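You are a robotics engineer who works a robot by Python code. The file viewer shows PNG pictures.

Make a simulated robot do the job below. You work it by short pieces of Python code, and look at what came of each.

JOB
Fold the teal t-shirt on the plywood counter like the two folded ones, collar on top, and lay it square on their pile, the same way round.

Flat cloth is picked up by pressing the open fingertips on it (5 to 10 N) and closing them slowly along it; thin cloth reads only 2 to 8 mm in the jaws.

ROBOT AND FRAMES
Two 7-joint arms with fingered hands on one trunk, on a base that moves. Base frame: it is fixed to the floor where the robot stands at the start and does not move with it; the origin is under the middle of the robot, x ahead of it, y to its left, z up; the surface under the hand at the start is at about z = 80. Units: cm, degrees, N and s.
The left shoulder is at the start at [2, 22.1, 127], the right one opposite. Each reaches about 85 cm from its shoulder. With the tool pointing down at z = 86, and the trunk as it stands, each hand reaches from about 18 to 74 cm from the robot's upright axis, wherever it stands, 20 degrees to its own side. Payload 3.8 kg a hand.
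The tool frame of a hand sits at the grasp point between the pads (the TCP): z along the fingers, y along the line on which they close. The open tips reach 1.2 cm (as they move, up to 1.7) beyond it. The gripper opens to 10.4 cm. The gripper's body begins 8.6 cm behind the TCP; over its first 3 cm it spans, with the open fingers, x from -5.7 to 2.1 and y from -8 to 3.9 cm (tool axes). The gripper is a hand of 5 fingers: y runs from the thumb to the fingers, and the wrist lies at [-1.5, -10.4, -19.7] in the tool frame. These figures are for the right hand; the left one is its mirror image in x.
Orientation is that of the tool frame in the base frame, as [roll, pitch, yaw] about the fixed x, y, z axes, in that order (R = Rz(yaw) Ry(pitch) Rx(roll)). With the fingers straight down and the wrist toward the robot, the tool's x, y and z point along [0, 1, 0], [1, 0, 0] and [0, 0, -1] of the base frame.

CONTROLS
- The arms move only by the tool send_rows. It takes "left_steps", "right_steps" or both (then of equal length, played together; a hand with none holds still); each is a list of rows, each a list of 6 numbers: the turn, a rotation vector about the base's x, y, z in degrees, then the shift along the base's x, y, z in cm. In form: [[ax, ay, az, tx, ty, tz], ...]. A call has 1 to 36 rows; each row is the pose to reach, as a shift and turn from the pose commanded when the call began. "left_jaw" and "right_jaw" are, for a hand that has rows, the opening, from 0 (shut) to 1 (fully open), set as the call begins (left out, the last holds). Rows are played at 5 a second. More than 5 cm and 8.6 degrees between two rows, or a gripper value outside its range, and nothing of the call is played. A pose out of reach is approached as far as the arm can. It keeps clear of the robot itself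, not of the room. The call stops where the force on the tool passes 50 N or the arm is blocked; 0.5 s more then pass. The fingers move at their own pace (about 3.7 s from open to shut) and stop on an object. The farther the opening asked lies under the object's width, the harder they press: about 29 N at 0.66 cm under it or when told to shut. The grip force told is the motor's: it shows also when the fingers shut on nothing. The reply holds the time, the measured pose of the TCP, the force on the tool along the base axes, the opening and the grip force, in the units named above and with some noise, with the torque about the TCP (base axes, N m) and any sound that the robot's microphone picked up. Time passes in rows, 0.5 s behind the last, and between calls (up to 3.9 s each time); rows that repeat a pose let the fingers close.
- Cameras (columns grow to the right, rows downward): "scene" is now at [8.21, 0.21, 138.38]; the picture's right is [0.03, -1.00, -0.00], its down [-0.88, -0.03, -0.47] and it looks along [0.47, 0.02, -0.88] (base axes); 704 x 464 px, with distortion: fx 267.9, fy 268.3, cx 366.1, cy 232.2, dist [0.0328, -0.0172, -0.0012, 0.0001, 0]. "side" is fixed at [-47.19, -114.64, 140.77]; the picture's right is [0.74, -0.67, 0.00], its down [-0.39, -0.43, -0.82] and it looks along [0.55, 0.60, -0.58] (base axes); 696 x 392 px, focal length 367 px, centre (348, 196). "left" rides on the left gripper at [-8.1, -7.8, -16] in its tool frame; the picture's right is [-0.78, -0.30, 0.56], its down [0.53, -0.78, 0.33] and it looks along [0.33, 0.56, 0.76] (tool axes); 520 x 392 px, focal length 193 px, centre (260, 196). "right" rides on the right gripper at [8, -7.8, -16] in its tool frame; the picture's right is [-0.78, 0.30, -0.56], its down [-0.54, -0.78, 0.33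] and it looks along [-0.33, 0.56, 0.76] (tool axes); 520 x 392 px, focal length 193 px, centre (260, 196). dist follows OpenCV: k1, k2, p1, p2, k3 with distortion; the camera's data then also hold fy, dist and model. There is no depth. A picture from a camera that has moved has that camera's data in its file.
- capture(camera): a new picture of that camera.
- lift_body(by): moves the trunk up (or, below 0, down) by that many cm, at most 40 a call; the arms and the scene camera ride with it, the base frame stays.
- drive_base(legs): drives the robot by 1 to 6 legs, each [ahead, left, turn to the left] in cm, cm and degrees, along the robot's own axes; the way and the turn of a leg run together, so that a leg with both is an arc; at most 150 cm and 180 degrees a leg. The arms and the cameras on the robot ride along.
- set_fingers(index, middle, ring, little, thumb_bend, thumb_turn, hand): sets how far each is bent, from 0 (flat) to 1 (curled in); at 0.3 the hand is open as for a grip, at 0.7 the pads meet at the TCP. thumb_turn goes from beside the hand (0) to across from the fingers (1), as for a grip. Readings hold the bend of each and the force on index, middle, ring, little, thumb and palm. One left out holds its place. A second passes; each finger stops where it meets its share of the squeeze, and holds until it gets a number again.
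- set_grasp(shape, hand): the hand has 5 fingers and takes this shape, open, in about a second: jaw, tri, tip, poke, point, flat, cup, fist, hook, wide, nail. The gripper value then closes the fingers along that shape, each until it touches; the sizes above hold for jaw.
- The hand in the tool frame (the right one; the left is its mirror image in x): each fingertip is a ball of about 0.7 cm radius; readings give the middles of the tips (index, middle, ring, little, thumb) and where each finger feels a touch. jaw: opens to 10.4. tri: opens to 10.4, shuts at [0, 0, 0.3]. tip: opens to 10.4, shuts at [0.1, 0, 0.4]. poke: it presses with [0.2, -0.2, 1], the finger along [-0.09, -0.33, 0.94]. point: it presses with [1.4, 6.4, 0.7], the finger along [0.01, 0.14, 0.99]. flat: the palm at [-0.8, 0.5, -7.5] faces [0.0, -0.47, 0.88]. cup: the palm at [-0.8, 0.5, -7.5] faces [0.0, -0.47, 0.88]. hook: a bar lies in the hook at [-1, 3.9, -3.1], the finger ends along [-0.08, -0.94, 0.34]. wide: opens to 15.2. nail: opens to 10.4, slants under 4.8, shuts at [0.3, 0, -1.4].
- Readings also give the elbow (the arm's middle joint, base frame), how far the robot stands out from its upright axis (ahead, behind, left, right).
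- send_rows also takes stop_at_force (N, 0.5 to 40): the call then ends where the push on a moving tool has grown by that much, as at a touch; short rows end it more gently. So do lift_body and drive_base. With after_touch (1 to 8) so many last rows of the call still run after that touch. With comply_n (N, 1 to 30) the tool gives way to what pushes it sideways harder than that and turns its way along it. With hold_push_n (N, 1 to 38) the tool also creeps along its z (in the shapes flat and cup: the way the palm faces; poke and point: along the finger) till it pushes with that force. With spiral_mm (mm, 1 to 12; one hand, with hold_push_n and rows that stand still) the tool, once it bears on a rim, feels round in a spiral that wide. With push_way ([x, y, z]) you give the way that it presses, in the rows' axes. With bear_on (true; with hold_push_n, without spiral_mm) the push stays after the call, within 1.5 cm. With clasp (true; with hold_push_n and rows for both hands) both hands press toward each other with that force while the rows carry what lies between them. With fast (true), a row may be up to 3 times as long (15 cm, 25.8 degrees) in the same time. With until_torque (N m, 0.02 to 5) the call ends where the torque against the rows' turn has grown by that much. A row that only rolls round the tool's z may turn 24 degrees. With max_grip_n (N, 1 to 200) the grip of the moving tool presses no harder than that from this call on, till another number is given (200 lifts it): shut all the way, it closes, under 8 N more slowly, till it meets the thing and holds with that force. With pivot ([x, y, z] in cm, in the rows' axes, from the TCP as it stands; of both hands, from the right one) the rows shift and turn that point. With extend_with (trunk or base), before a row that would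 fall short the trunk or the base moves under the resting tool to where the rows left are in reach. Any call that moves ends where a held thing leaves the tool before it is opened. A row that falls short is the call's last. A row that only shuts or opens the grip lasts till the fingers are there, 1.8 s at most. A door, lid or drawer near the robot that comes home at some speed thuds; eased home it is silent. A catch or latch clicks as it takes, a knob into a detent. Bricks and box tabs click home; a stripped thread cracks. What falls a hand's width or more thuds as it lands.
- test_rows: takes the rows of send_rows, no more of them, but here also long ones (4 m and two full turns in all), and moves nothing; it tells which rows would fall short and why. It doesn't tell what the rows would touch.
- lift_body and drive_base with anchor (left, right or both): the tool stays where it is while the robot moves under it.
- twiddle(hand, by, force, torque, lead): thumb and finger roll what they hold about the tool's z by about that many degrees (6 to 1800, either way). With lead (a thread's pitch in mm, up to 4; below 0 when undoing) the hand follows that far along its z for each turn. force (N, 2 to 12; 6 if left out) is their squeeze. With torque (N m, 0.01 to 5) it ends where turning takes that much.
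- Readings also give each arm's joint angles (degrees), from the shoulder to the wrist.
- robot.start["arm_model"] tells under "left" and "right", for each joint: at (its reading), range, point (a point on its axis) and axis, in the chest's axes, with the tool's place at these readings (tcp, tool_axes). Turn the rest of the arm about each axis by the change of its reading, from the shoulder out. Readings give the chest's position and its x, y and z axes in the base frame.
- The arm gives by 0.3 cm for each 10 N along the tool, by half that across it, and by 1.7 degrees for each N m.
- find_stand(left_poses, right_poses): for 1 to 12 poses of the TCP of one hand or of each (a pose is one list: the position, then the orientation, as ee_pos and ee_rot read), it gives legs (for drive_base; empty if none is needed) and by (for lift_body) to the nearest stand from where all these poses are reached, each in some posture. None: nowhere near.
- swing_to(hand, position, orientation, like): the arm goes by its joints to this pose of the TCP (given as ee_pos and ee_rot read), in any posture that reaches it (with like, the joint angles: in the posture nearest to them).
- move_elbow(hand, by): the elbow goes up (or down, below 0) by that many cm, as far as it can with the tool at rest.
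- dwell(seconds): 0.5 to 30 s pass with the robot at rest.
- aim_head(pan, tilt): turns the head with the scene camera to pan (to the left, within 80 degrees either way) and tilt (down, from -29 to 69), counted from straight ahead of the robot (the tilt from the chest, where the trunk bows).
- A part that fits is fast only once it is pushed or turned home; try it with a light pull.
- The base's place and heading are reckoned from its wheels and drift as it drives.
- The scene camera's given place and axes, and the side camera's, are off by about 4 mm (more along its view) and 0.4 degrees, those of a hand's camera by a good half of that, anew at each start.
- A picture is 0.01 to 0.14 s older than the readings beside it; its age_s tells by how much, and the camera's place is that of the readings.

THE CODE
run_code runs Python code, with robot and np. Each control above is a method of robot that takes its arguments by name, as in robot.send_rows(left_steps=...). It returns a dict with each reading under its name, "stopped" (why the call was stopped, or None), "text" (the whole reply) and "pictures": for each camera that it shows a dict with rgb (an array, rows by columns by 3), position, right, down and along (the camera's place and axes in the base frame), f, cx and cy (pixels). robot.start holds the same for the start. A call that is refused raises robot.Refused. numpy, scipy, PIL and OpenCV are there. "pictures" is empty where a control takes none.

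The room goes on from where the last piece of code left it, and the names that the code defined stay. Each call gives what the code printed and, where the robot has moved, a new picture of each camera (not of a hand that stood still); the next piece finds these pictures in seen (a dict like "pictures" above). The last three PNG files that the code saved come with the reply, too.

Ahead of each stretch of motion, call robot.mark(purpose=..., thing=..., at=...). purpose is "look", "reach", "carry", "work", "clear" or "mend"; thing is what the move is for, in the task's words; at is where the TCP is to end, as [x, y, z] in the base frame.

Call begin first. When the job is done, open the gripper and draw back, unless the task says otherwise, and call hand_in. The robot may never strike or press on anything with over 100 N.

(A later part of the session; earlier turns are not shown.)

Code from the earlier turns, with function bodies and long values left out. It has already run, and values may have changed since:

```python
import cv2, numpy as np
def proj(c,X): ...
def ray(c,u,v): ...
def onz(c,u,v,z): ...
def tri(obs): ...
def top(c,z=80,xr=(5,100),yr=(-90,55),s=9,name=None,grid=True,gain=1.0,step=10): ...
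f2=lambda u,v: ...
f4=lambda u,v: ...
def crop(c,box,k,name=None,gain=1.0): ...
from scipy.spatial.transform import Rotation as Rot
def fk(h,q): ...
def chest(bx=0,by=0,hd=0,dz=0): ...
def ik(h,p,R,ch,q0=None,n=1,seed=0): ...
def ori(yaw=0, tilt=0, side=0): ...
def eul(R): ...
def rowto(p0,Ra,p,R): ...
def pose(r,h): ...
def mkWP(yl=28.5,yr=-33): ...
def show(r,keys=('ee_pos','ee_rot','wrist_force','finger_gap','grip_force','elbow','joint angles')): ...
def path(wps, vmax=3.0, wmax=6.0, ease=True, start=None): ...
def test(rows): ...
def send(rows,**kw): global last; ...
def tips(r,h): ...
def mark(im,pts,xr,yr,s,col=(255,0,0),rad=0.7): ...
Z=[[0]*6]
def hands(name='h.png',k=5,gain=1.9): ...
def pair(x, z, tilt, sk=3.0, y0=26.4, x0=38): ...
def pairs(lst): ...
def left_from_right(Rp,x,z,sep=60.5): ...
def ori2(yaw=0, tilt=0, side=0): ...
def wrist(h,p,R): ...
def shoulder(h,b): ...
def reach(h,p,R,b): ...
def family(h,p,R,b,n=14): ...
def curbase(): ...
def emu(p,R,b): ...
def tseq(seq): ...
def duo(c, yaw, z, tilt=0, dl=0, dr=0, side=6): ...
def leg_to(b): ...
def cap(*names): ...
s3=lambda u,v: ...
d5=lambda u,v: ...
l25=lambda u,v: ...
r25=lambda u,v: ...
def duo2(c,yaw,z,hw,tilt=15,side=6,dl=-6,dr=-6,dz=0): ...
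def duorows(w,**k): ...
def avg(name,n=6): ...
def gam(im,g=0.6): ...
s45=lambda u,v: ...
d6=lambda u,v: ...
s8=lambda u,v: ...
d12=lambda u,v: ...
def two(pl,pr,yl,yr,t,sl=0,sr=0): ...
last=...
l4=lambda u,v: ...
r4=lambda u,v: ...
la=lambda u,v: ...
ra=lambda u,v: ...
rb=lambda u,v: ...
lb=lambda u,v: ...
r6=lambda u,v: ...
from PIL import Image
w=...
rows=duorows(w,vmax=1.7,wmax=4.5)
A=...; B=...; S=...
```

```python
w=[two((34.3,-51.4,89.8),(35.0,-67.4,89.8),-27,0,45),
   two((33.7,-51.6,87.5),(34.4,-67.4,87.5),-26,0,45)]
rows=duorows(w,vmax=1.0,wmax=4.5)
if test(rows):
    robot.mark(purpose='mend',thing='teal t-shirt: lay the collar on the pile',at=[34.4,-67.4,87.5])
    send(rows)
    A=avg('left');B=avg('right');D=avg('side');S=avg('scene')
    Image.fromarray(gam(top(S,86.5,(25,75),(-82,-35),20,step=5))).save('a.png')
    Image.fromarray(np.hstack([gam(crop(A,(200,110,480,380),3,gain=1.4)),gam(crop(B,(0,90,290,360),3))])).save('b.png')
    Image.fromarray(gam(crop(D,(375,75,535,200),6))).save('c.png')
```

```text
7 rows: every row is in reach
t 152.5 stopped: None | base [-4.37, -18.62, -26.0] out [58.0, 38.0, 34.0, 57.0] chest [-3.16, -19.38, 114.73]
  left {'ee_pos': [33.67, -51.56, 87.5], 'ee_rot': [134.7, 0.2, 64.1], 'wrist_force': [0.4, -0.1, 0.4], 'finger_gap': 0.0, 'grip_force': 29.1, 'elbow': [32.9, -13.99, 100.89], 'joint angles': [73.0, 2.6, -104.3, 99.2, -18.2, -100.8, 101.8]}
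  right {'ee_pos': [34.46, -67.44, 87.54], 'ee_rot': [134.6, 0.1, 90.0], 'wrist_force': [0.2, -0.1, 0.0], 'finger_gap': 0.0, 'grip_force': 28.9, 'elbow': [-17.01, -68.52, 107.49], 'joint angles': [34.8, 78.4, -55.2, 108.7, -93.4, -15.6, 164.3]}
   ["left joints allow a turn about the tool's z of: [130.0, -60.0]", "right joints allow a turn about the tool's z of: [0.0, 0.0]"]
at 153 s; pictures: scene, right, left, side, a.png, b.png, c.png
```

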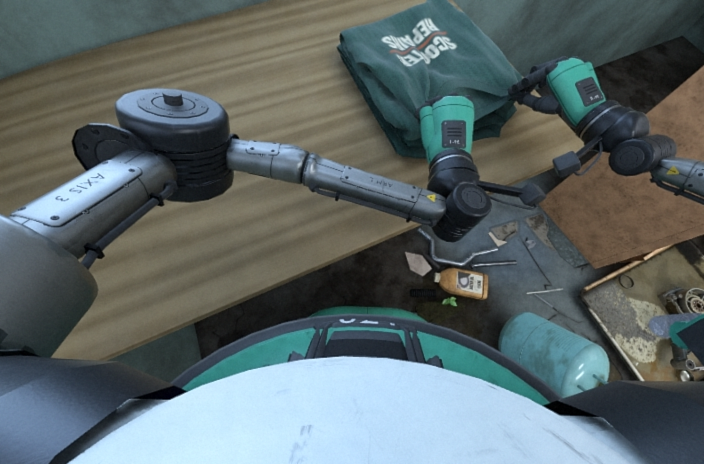

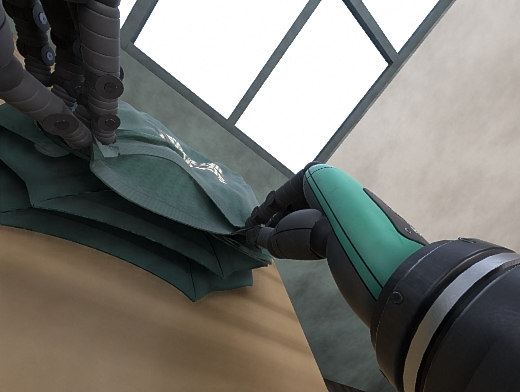

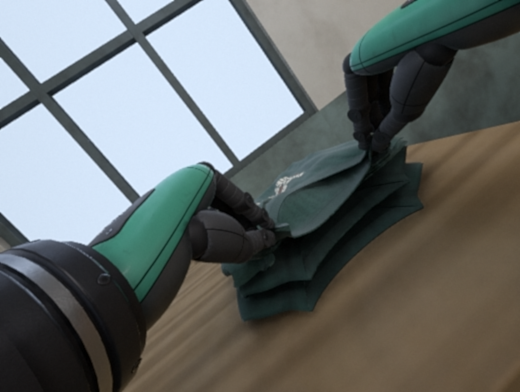

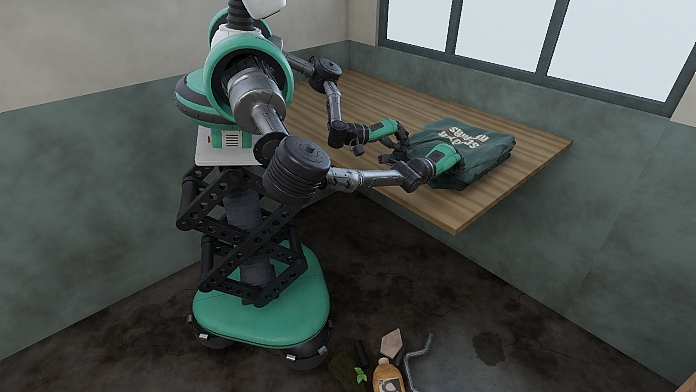

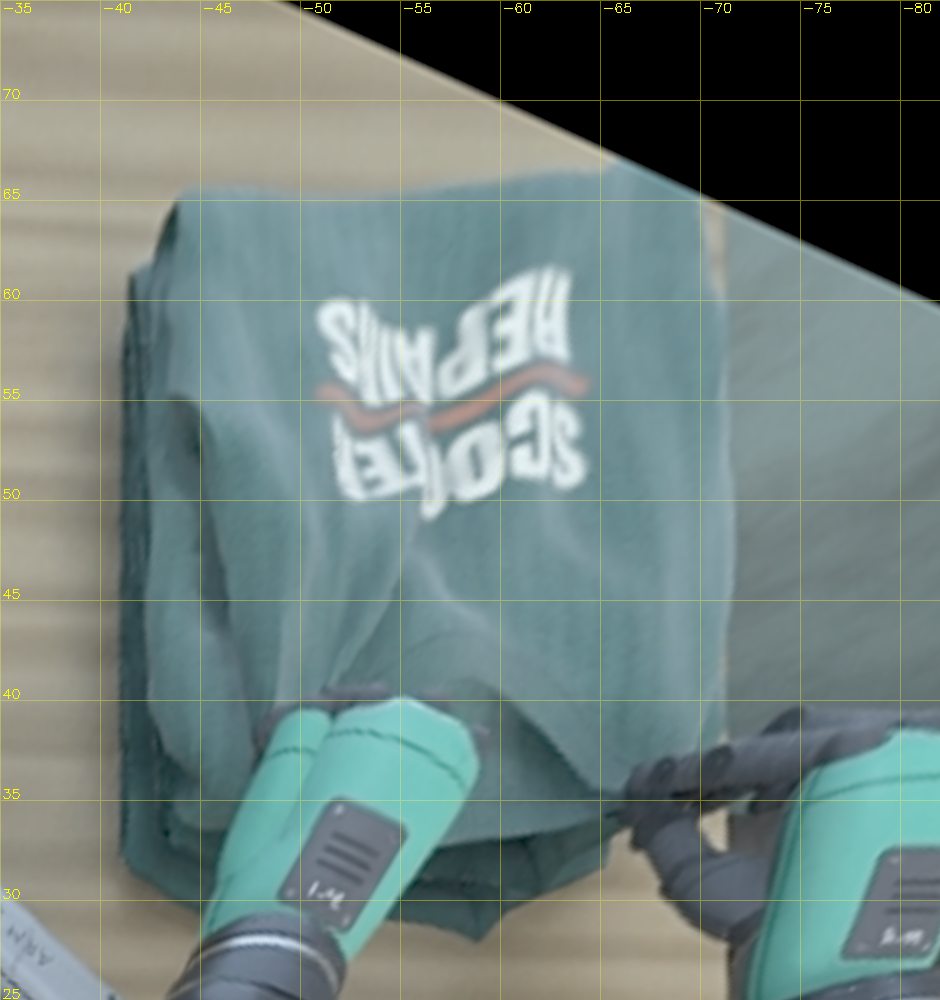

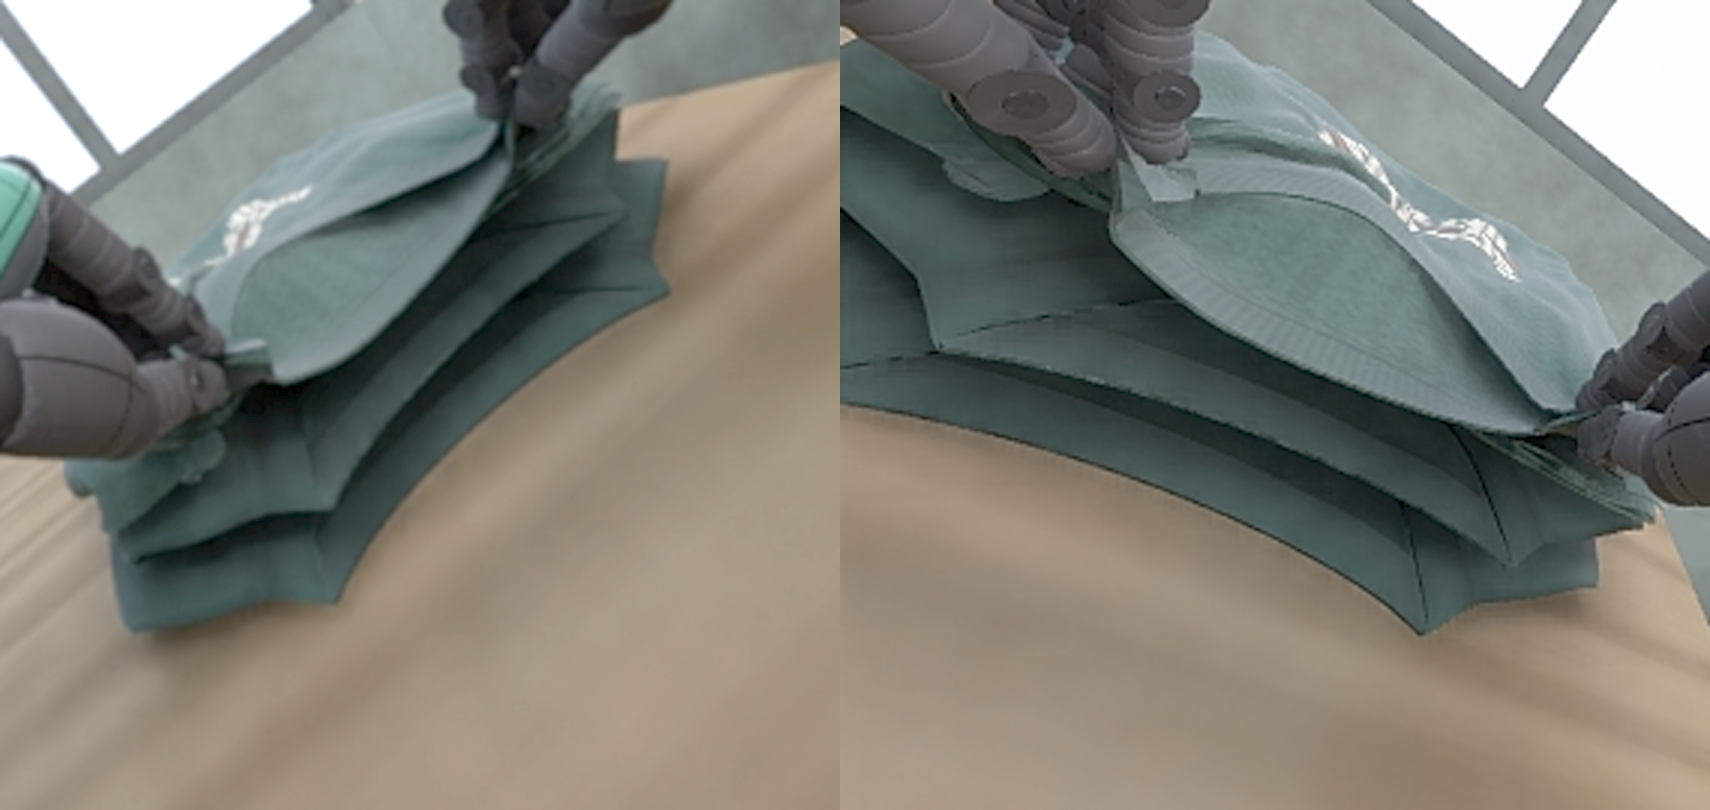

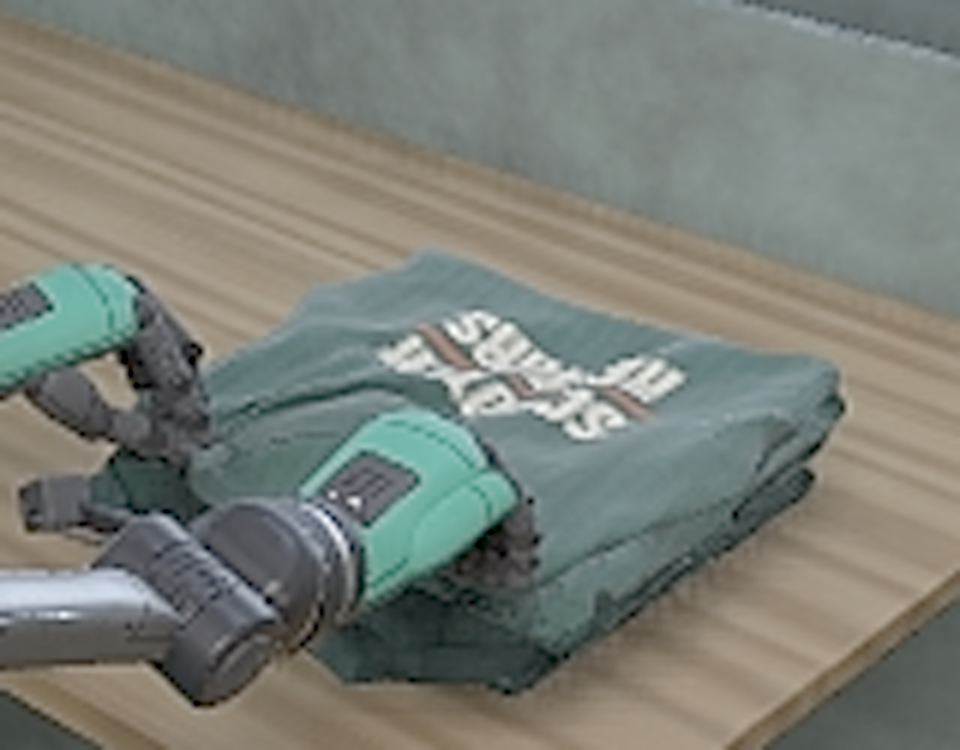

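```python
w=[two((29.9,-49.8,88.2),(30.5,-67.7,88.3),-26,4,45),
   two((27.0,-44.0,93),(28.5,-69.5,93.5),-24,12,42),
   two((27.0,-32.0,99),(30.0,-72.0,100),-18,14,36)]
rows=duorows(w,vmax=2.4,wmax=5)
ok=test(rows)
if ok:
    robot.mark(purpose='clear',thing='teal t-shirt: let go of the collar',at=[30,-72,100])
    send({'left_steps':Z,'right_steps':Z},left_jaw=0.26,right_jaw=0.26)
    rows=duorows(w,vmax=2.4,wmax=5)
    send(rows)
    A=avg('left');B=avg('right');D=avg('side');S=avg('scene')
    Image.fromarray(gam(crop(S,(325,0,545,175),5))).save('a.png')
    Image.fromarray(gam(top(S,85.5,(25,75),(-82,-35),20,step=5))).save('b.png')
    Image.fromarray(gam(crop(D,(375,95,535,200),7))).save('c.png')
```

```text
13 rows: left hand would fall short: row 9, 10, 11, 12, 13 (row 9: the arm would meet the robot's body; short by 1.1 cm and 1.0 degrees; the last pose is in reach with the trunk moved by 10.0 cm; with extend_with the robot looks for a place from which the rows are in reach)
right hand would fall short: row 2, 3, 4, 5, 6, 7, 8, 9, 10, 11, 12, 13 (row 2: joint 7 at its end (1 is at the shoulder); short by 0.8 cm and 1.0 degrees; another posture of the arm reaches the last pose; with extend_with the robot looks for a place from which the rows are in reach)
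at 157 s; pictures: scene, side
```

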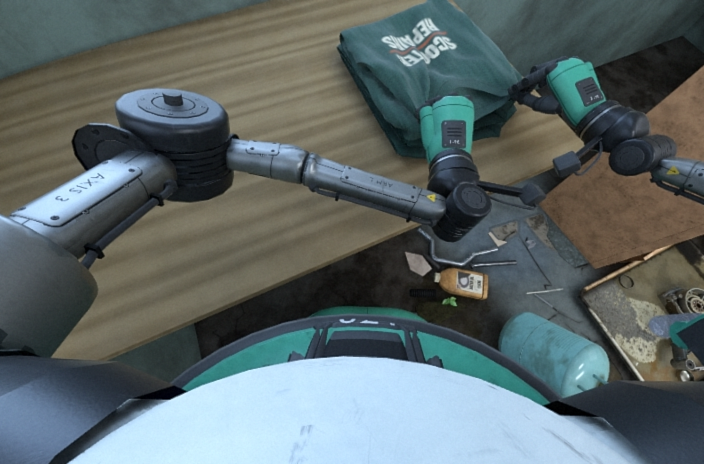

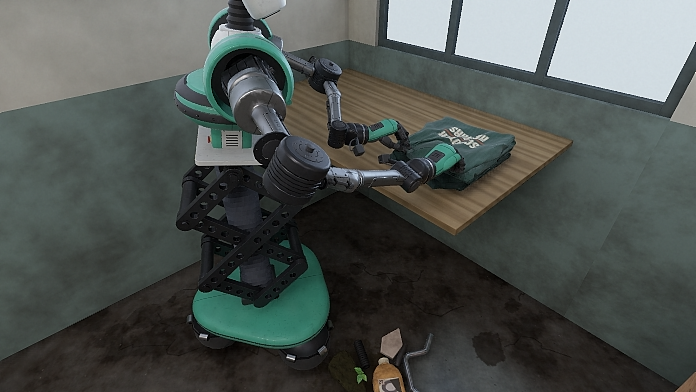

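```python
def short(rows):
    s=robot.test_rows(**rows)['text'];s=s.split('\nleft fingertips')[0].split('\nright fingertips')[0]
    return s[:150].replace('\n',' | ')
for yaw,tilt,side in ((0,40,0),(0,36,0),(-8,45,0),(-8,40,0),(0,45,10),(0,45,-10),(8,36,0),(0,40,8),(0,40,-8),(0,52,0)):
    w={'right':[((31.0,-67.7,88.6),ori(yaw,tilt,side)),((30.0,-69,94),ori(yaw*1.5,45+(tilt-45)*1.5,side*1.5)),((33,-72,100),ori(yaw*1.5,45+(tilt-45)*1.5,side*1.5))]}
    print(yaw,tilt,side,short(path(w,vmax=2.4,wmax=5)))
for p in ((32,-34,98),(35,-32,98),(30,-38,97)):
  for yaw in (-28,-38):
    w={'left':[((30.2,-49.8,88.4),ori(-26,45)),((29.5,-44.5,93),ori(-28,42)),(p,ori(yaw,38))]}
    print(p,yaw,short(path(w,vmax=2.4,wmax=5)))
```

```text
0 40 0 every row is in reach
0 36 0 every row is in reach
-8 45 0 every row is in reach
-8 40 0 every row is in reach
0 45 10 right hand would fall short: row 2, 3, 4, 5, 6, 7, 8, 9, 10 (row 2: joint 7 at its end (1 is at the shoulder); short by 1.3 cm and 3.0 degrees; anothe
0 45 -10 every row is in reach
8 36 0 right hand would fall short: row 2, 3, 4, 5, 6, 7, 8, 9, 10 (row 2: joint 7 at its end (1 is at the shoulder); short by 0.7 cm and 2.0 degrees; anothe
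0 40 8 right hand would fall short: row 2, 3, 4, 5, 6, 7, 8, 9, 10 (row 2: joint 7 at its end (1 is at the shoulder); short by 1.2 cm and 3.0 degrees; anothe
0 40 -8 every row is in reach
0 52 0 right hand would fall short: row 4, 5, 6, 7, 8, 9 (row 4: joint 3, 7 at its end (1 is at the shoulder); short by 0.9 cm and 1.0 degrees; another postu
(32, -34, 98) -28 left hand would fall short: row 11, 12 (row 11: joint 4 at its end (1 is at the shoulder); short by 1.0 cm and 0.0 degrees; the last pose is in reach 
(32, -34, 98) -38 left hand would fall short: row 10, 11, 12 (row 10: joint 4 at its end (1 is at the shoulder); short by 1.2 cm and 1.0 degrees; the last pose is in re
(35, -32, 98) -28 left hand would fall short: row 11, 12, 13 (row 11: joint 4 at its end (1 is at the shoulder); short by 1.3 cm and 0.0 degrees; the last pose is in re
(35, -32, 98) -38 left hand would fall short: row 10, 11, 12, 13 (row 10: joint 4 at its end (1 is at the shoulder); short by 0.7 cm and 1.0 degrees; the last pose is i
(30, -38, 97) -28 every row is in reach
(30, -38, 97) -38 every row is in reach
at 161 s; pictures: scene, side
```

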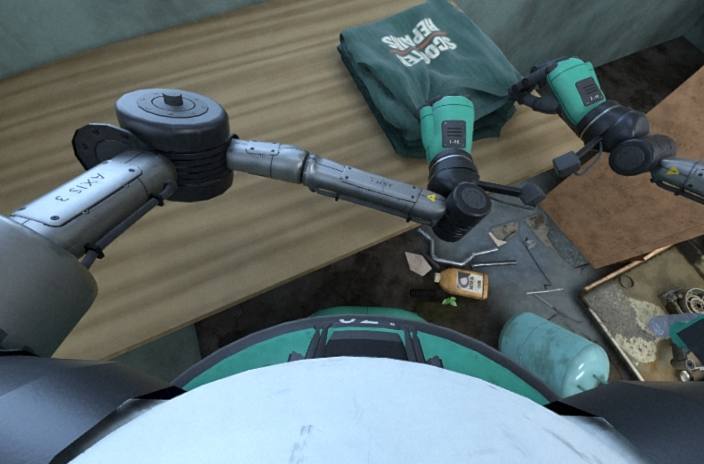

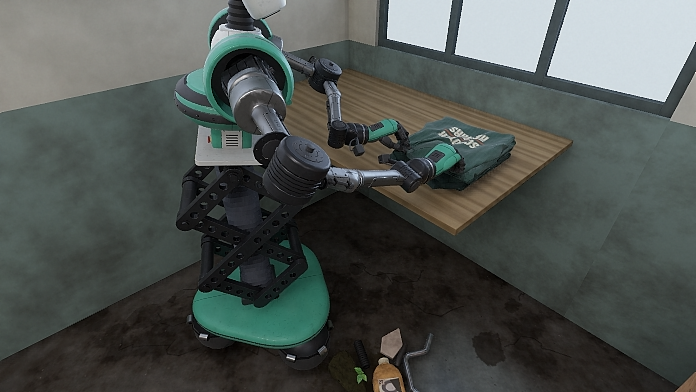

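```python
W={'left':[((30.2,-49.8,88.4),ori(-26,45)),((30.5,-44.5,94),ori(-28,42)),((39,-35,99),ori(-27,35)),((50,-22,100),ori(-22,25))],
   'right':[((30.8,-67.7,88.6),ori(-1,39)),((30.0,-69,94),ori(-2,34)),((33,-71.5,99),ori(-3,31)),((38,-73,102),ori(-4,29))]}
rows=path(W,vmax=3.0,wmax=5)
if test(rows):
    robot.mark(purpose='clear',thing='teal t-shirt: let go of the collar',at=[38,-73,102])
    send({'left_steps':Z,'right_steps':Z},left_jaw=0.26,right_jaw=0.26)
    rows=path(W,vmax=3.0,wmax=5)
    send(rows)
    A=avg('left');B=avg('right');D=avg('side');S=avg('scene')
    Image.fromarray(gam(crop(S,(325,0,545,175),5))).save('a.png')
    Image.fromarray(gam(top(S,85.5,(25,75),(-82,-35),20,step=5))).save('b.png')
    Image.fromarray(gam(crop(D,(375,95,535,200),7))).save('c.png')
```

```text
17 rows: every row is in reach
t 166.7 stopped: None | base [-4.38, -18.62, -26.0] out [60.0, 38.0, 34.0, 57.0] chest [-3.16, -19.37, 114.73]
  left {'ee_pos': [33.68, -51.55, 87.49], 'ee_rot': [134.7, 0.2, 64.2], 'wrist_force': [0.1, 0.0, 0.0], 'finger_gap': 2.84, 'grip_force': 0.0, 'elbow': [32.9, -13.99, 100.89], 'joint angles': [73.0, 2.7, -104.3, 99.3, -18.1, -100.7, 101.8]}
  right {'ee_pos': [34.46, -67.45, 87.56], 'ee_rot': [134.6, 0.1, 89.9], 'wrist_force': [0.0, -0.2, 0.0], 'finger_gap': 2.48, 'grip_force': 0.0, 'elbow': [-17.01, -68.52, 107.49], 'joint angles': [34.8, 78.4, -55.1, 108.7, -93.3, -15.7, 164.2]}
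   ["left joints allow a turn about the tool's z of: [130.0, -60.0]", "right joints allow a turn about the tool's z of: [0.0, 0.0]"]
t 170.6 stopped: None | base [-4.37, -18.62, -26.0] out [66.0, 38.0, 56.0, 55.0] chest [-3.17, -19.36, 114.75]
  left {'ee_pos': [50.07, -22.03, 100.05], 'ee_rot': [154.7, 0.2, 67.6], 'wrist_force': [0.2, 0.1, -0.2], 'finger_gap': 2.84, 'grip_force': 0.0, 'elbow': [31.11, 18.8, 110.12], 'joint angles': [68.7, 73.3, -61.0, 139.7, 26.4, -73.4, 73.5]}
  right {'ee_pos': [37.9, -72.96, 101.97], 'ee_rot': [151.1, -0.3, 86.2], 'wrist_force': [0.3, 0.0, 0.5], 'finger_gap': 2.48, 'grip_force': 0.1, 'elbow': [-11.09, -67.8, 125.91], 'joint angles': [-21.7, 119.9, 14.7, 103.6, -17.8, 1.9, 129.8]}
   ["left joints allow a turn about the tool's z of: [240.0, -90.0]", "right joints allow a turn about the tool's z of: [170.0, -360.0]"]
at 171 s; pictures: scene, right, left, side, a.png, b.png, c.png
```

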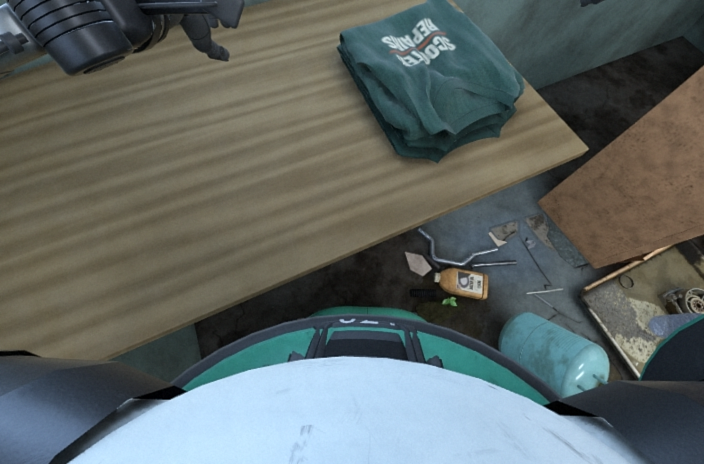

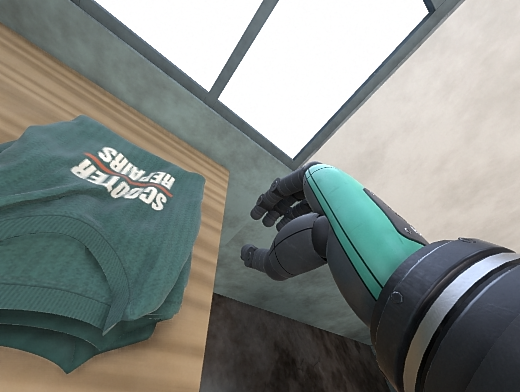

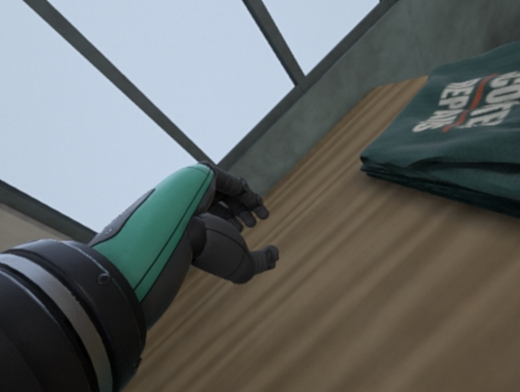

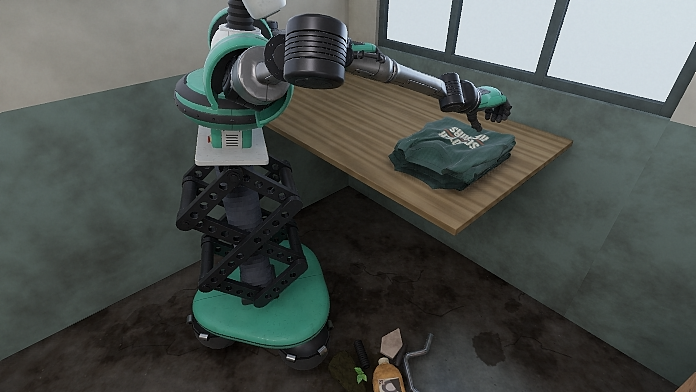

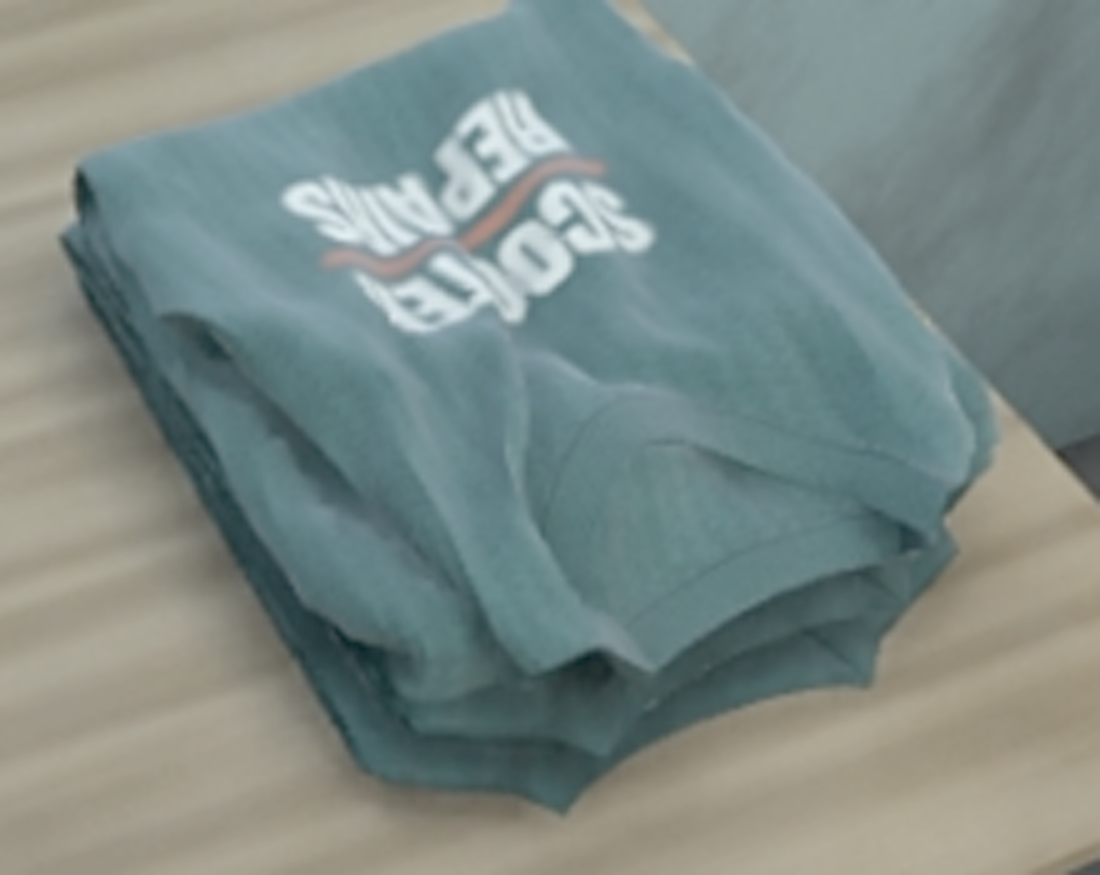

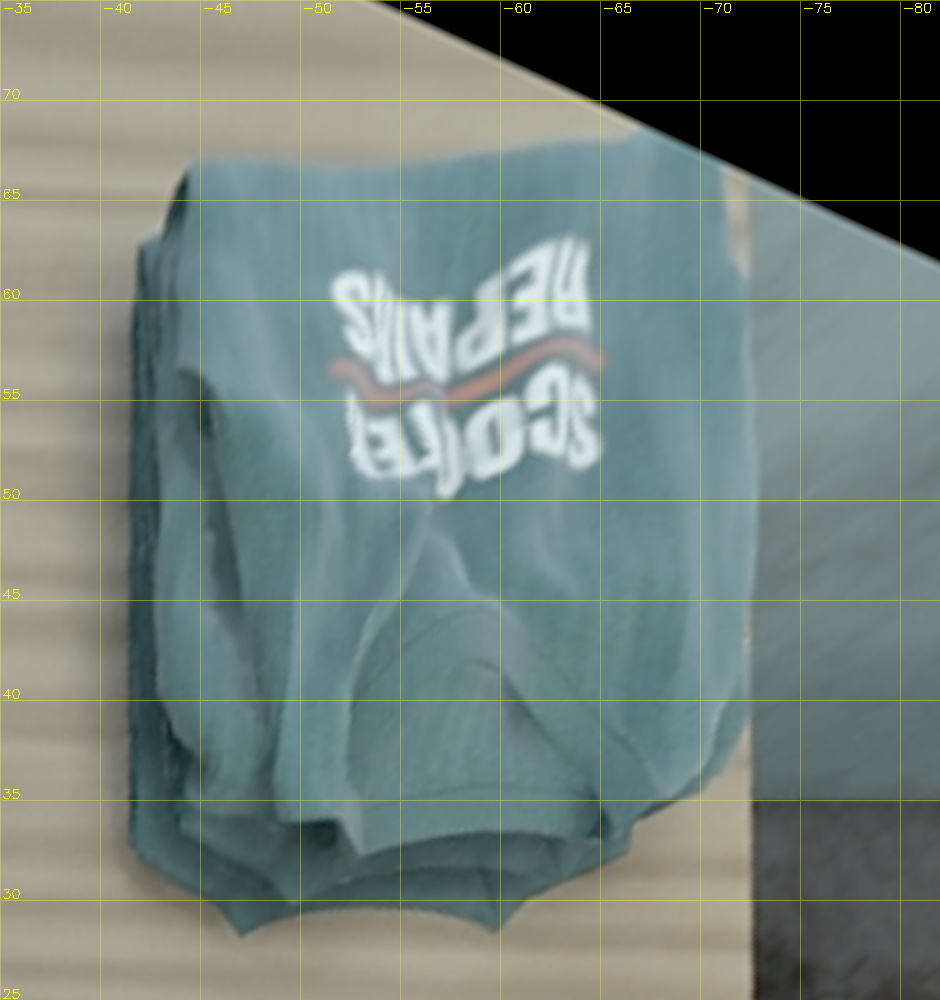

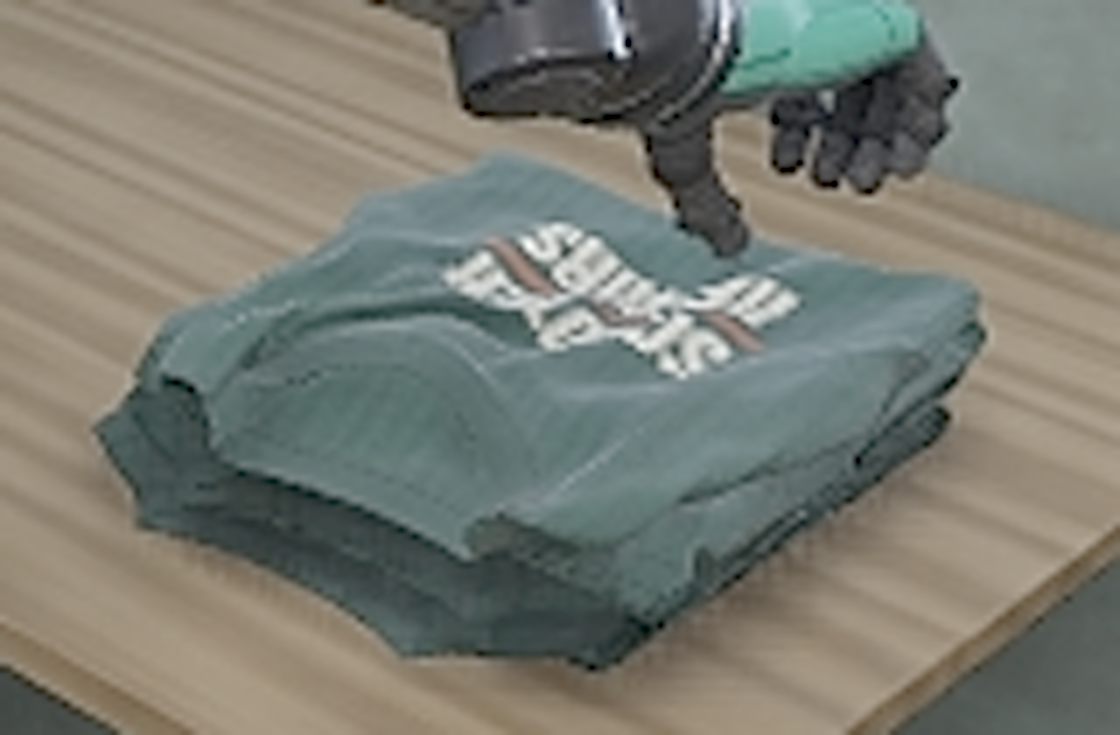

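```python
Image.fromarray(gam(crop(B,(0,100,240,392),4))).save('a.png')
Image.fromarray(gam(crop(A,(340,20,520,230),5,gain=1.5))).save('b.png')
Image.fromarray(np.hstack([gam(top(B,85.5,(25,75),(-80,-38),18,step=5)),gam(top(D,85.5,(25,75),(-80,-38),18,step=5))])).save('c.png')
```

```text
at 171 s; pictures: a.png, b.png, c.png
```

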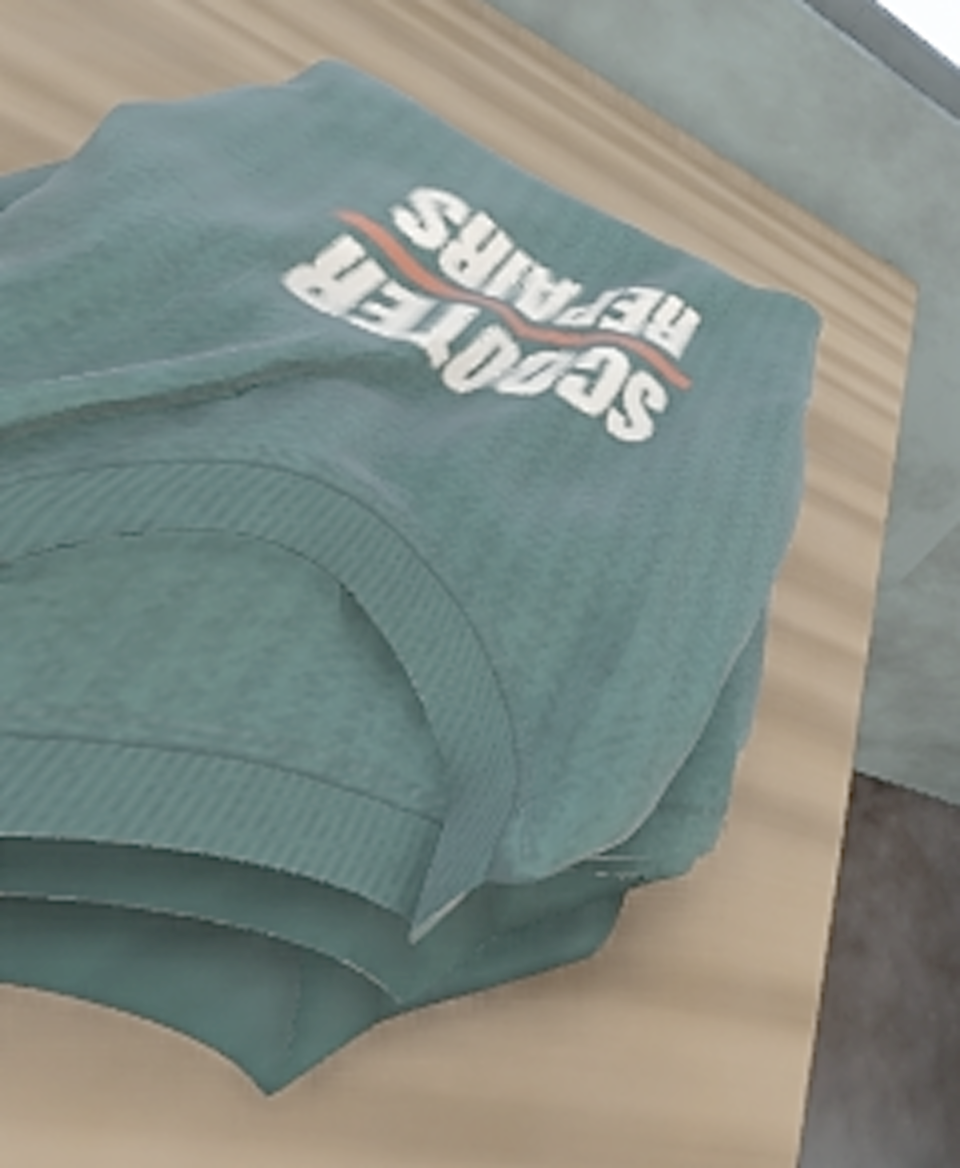

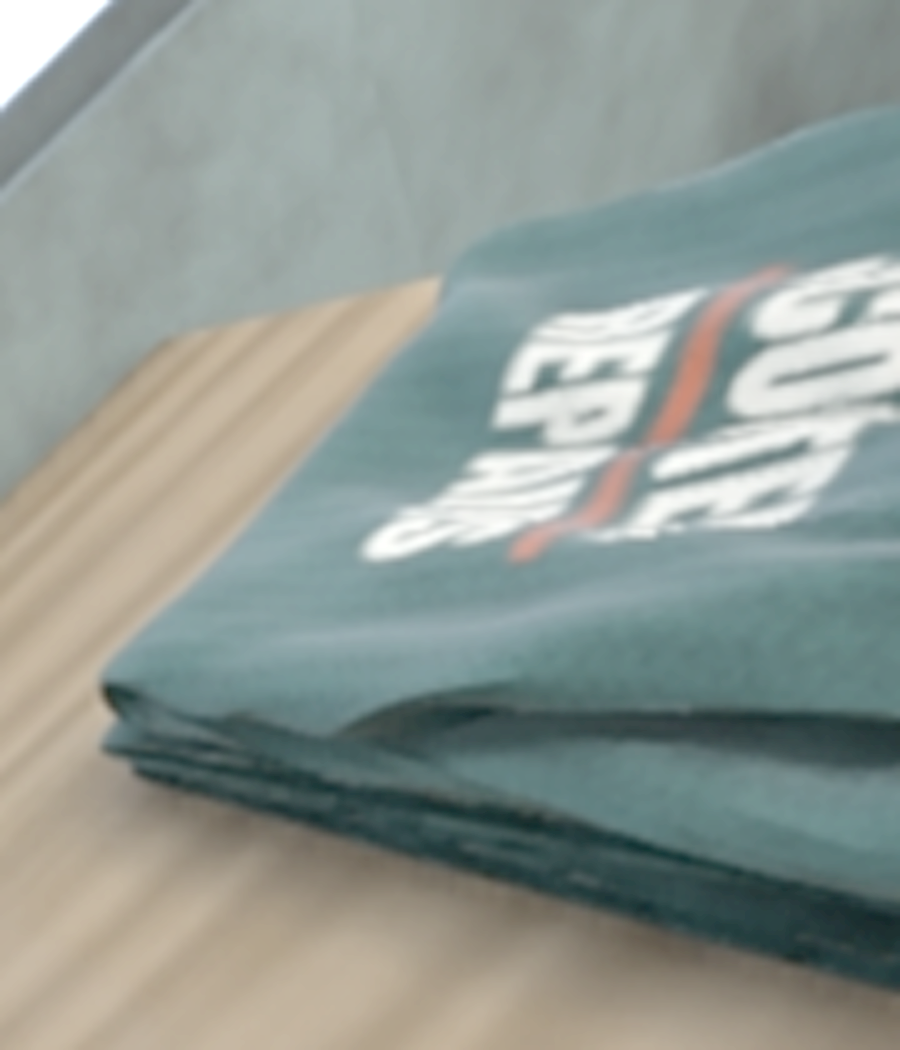

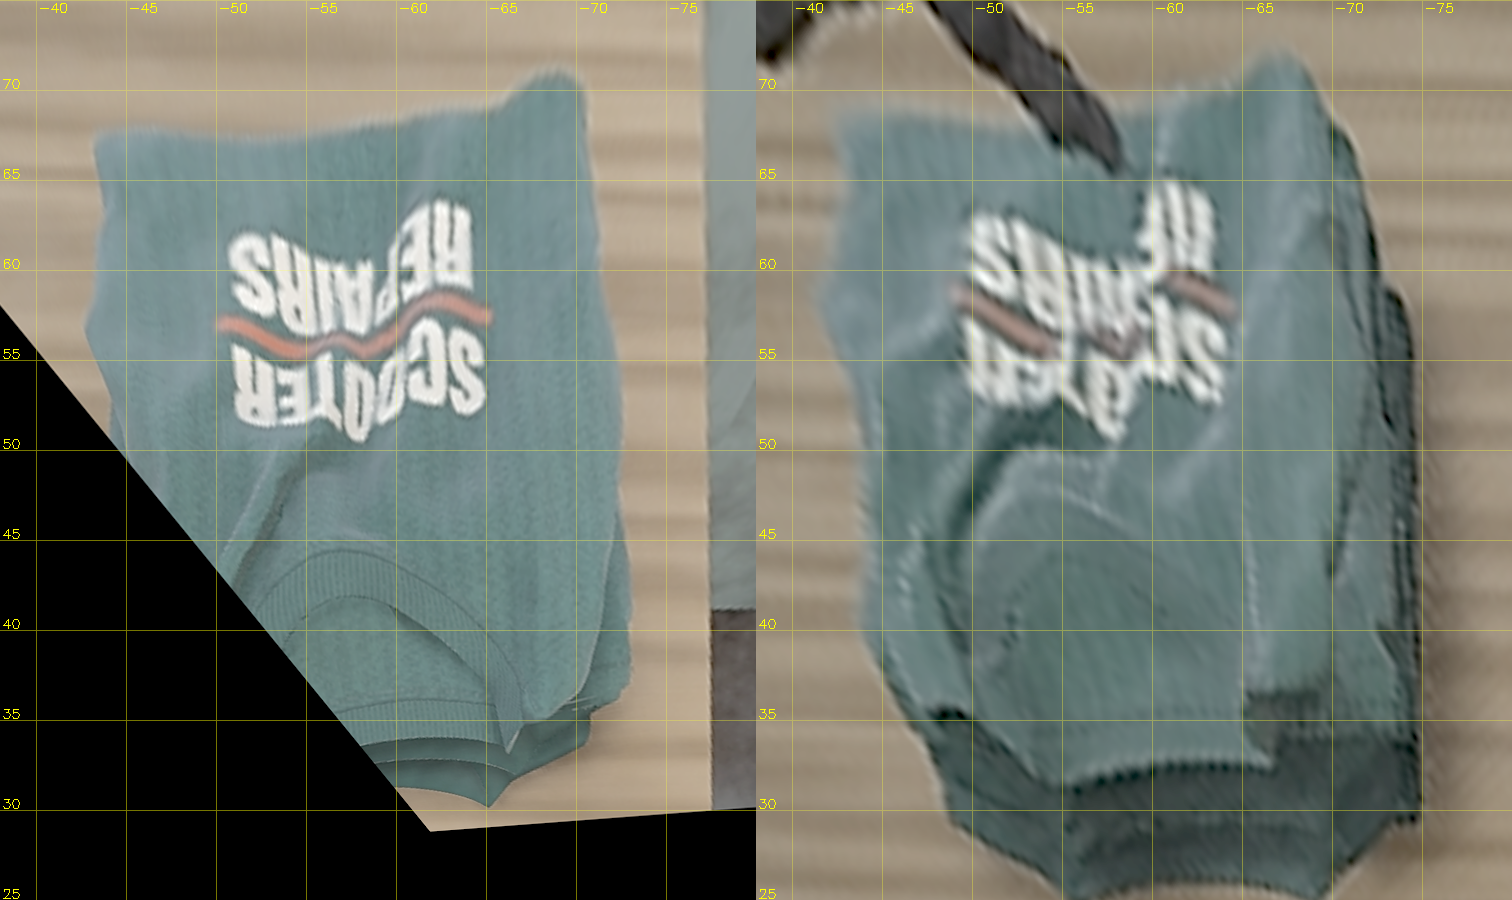

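```python
def s_(u,v): return (S,325+u/5-.4,v/5-.4)
def d_(u,v): return (D,375+u/7-.43,95+v/7-.43)
def b_(u,v): return (B,u/4-.38,100+v/4-.38)
def a_(u,v): return (A,340+u/5-.4,20+v/5-.4)
for n,o in {'red L':[s_(322,262),b_(338,213),a_(515,562),d_(485,240)],'red R':[s_(606,168),b_(690,386),a_(790,268),d_(762,348)],
  'tip R':[s_(922,550),b_(415,943),d_(470,560)],'tip L':[s_(655,672),d_(218,455)],'far L':[s_(78,170),b_(325,62),a_(103,685)],
  'far R':[b_(815,305),a_(465,250),d_(975,290)],'bump L':[s_(165,317),b_(118,106),a_(490,690)],
  'lowtipR':[s_(872,686),b_(272,1096),d_(400,657)]}.items(): print(n,tri(o))
print('top pile far-left',tri([s_(60,237),a_(103,748)]),onz(A,340+103/5,20+748/5,82.0))
print('low pile far-left',onz(A,340+133/5,20+770/5,80.3),onz(S,325+75/5,268/5,80.3))
# dense height map by plane sweep of scene vs right vs side
xs=np.arange(70,30,-.25);ys=np.arange(-42,-75,-.25);Y,X=np.meshgrid(ys,xs)
def samp(c,z):
    uv=proj(c,np.stack([X,Y,np.full_like(X,z)],-1)).astype(np.float32)
    g=cv2.remap(c['rgb'].astype(np.float32).mean(2),uv[...,0],uv[...,1],cv2.INTER_LINEAR)
    g=g-cv2.GaussianBlur(g,(0,0),6);return g
zs=np.arange(83.5,91,.25);sc=[]
for z in zs:
    a,b=samp(S,z),samp(B,z);f=lambda m:cv2.GaussianBlur(m,(0,0),6)
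    sc.append(f(a*b)/np.sqrt(f(a*a)*f(b*b)+1e-3))
sc=np.array(sc);H=zs[sc.argmax(0)];Q=sc.max(0)
np.set_printoptions(linewidth=200)
print(ys[::12]);
for i in range(8,len(xs),12): print(xs[i],' '.join(('%5.1f'%H[i,j] if Q[i,j]>.6 else '    .') for j in range(0,len(ys),12)))
```

```text
red L (array([ 54.81, -50.78,  86.99]), [0.31, 0.13, 0.46, 0.38])
red R (array([ 56.22, -65.25,  86.06]), [0.42, 0.33, 0.59, 0.42])
tip R (array([ 33.49, -66.16,  84.72]), [0.15, 0.19, 0.13])
tip L (array([ 32.49, -53.47,  84.93]), [0.07, 0.07])
far L (array([ 64.87, -44.06,  86.36]), [0.25, 0.25, 0.32])
far R (array([ 67.75, -69.46,  87.02]), [0.4, 0.48, 0.22])
bump L (array([ 52.54, -44.24,  88.02]), [1.55, 0.96, 1.48])
lowtipR (array([ 31.39, -65.04,  80.16]), [0.27, 0.39, 0.26])
top pile far-left (array([ 63.57, -42.26,  84.84]), [0.0, 0.0]) [ 66.55376015 -44.12819094  82.        ]
low pile far-left [ 66.10140666 -44.55248258  80.3       ] [ 67.53945454 -44.20561624  80.3       ]
[-42. -45. -48. -51. -54. -57. -60. -63. -66. -69. -72.]
68.0  88.5  88.5  87.0  87.0  86.8  86.5     .     .     .     .     .
65.0  89.8  89.2  88.5  88.0  87.5  87.0  87.0     .     .     .     .
62.0  90.8  90.8  90.0  89.2  88.8  88.5     .     .  85.8  85.5     .
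59.0     .     .     .  90.8  90.5     .     .     .  85.8  85.8     .
56.0     .     .     .     .     .     .     .     .  85.2  85.5     .
53.0     .     .     .     .     .     .     .     .  85.5     .     .
50.0  89.2     .     .     .     .     .     .     .     .     .     .
47.0     .     .     .     .     .     .     .     .     .     .     .
44.0     .     .     .     .     .     .     .     .     .     .     .
41.0     .     .     .     .     .     .     .     .     .     .     .
38.0     .     .     .     .     .     .  84.5  84.5     .     .     .
35.0     .     .     .     .     .     .  83.5  83.5     .     .     .
32.0     .     .     .     .     .     .     .     .     .     .     .
at 171 s; pictures: none, as the robot has not moved
```

```python
Image.fromarray(gam(top(S,1.0,(-20,60),(-100,0),10,step=10))).save('a.png')
Image.fromarray(gam(top(D,1.0,(-50,50),(-90,20),9,step=10))).save('b.png')
Rp=ori(0,6)
tipoff=np.array([-1.1,4.7,0.6])
def tcp_for(tip,R): return np.array(tip,float)-R@tipoff
ps=[tcp_for((71,-62,91),Rp),tcp_for((71,-62,82.7),Rp),tcp_for((66.3,-61.4,82.7),Rp)]
eul=Rot.from_matrix(Rp).as_euler('xyz',degrees=True)
r=robot.find_stand(right_poses=[list(map(float,np.r_[p,eul])) for p in ps]);print(r['text'][:400])
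```

```text
legs: [[7.5, 0.0, 0.0], [0.0, 0.0, 15.0]]
by: -10.0
at 171 s; pictures: scene, side, a.png, b.png
```

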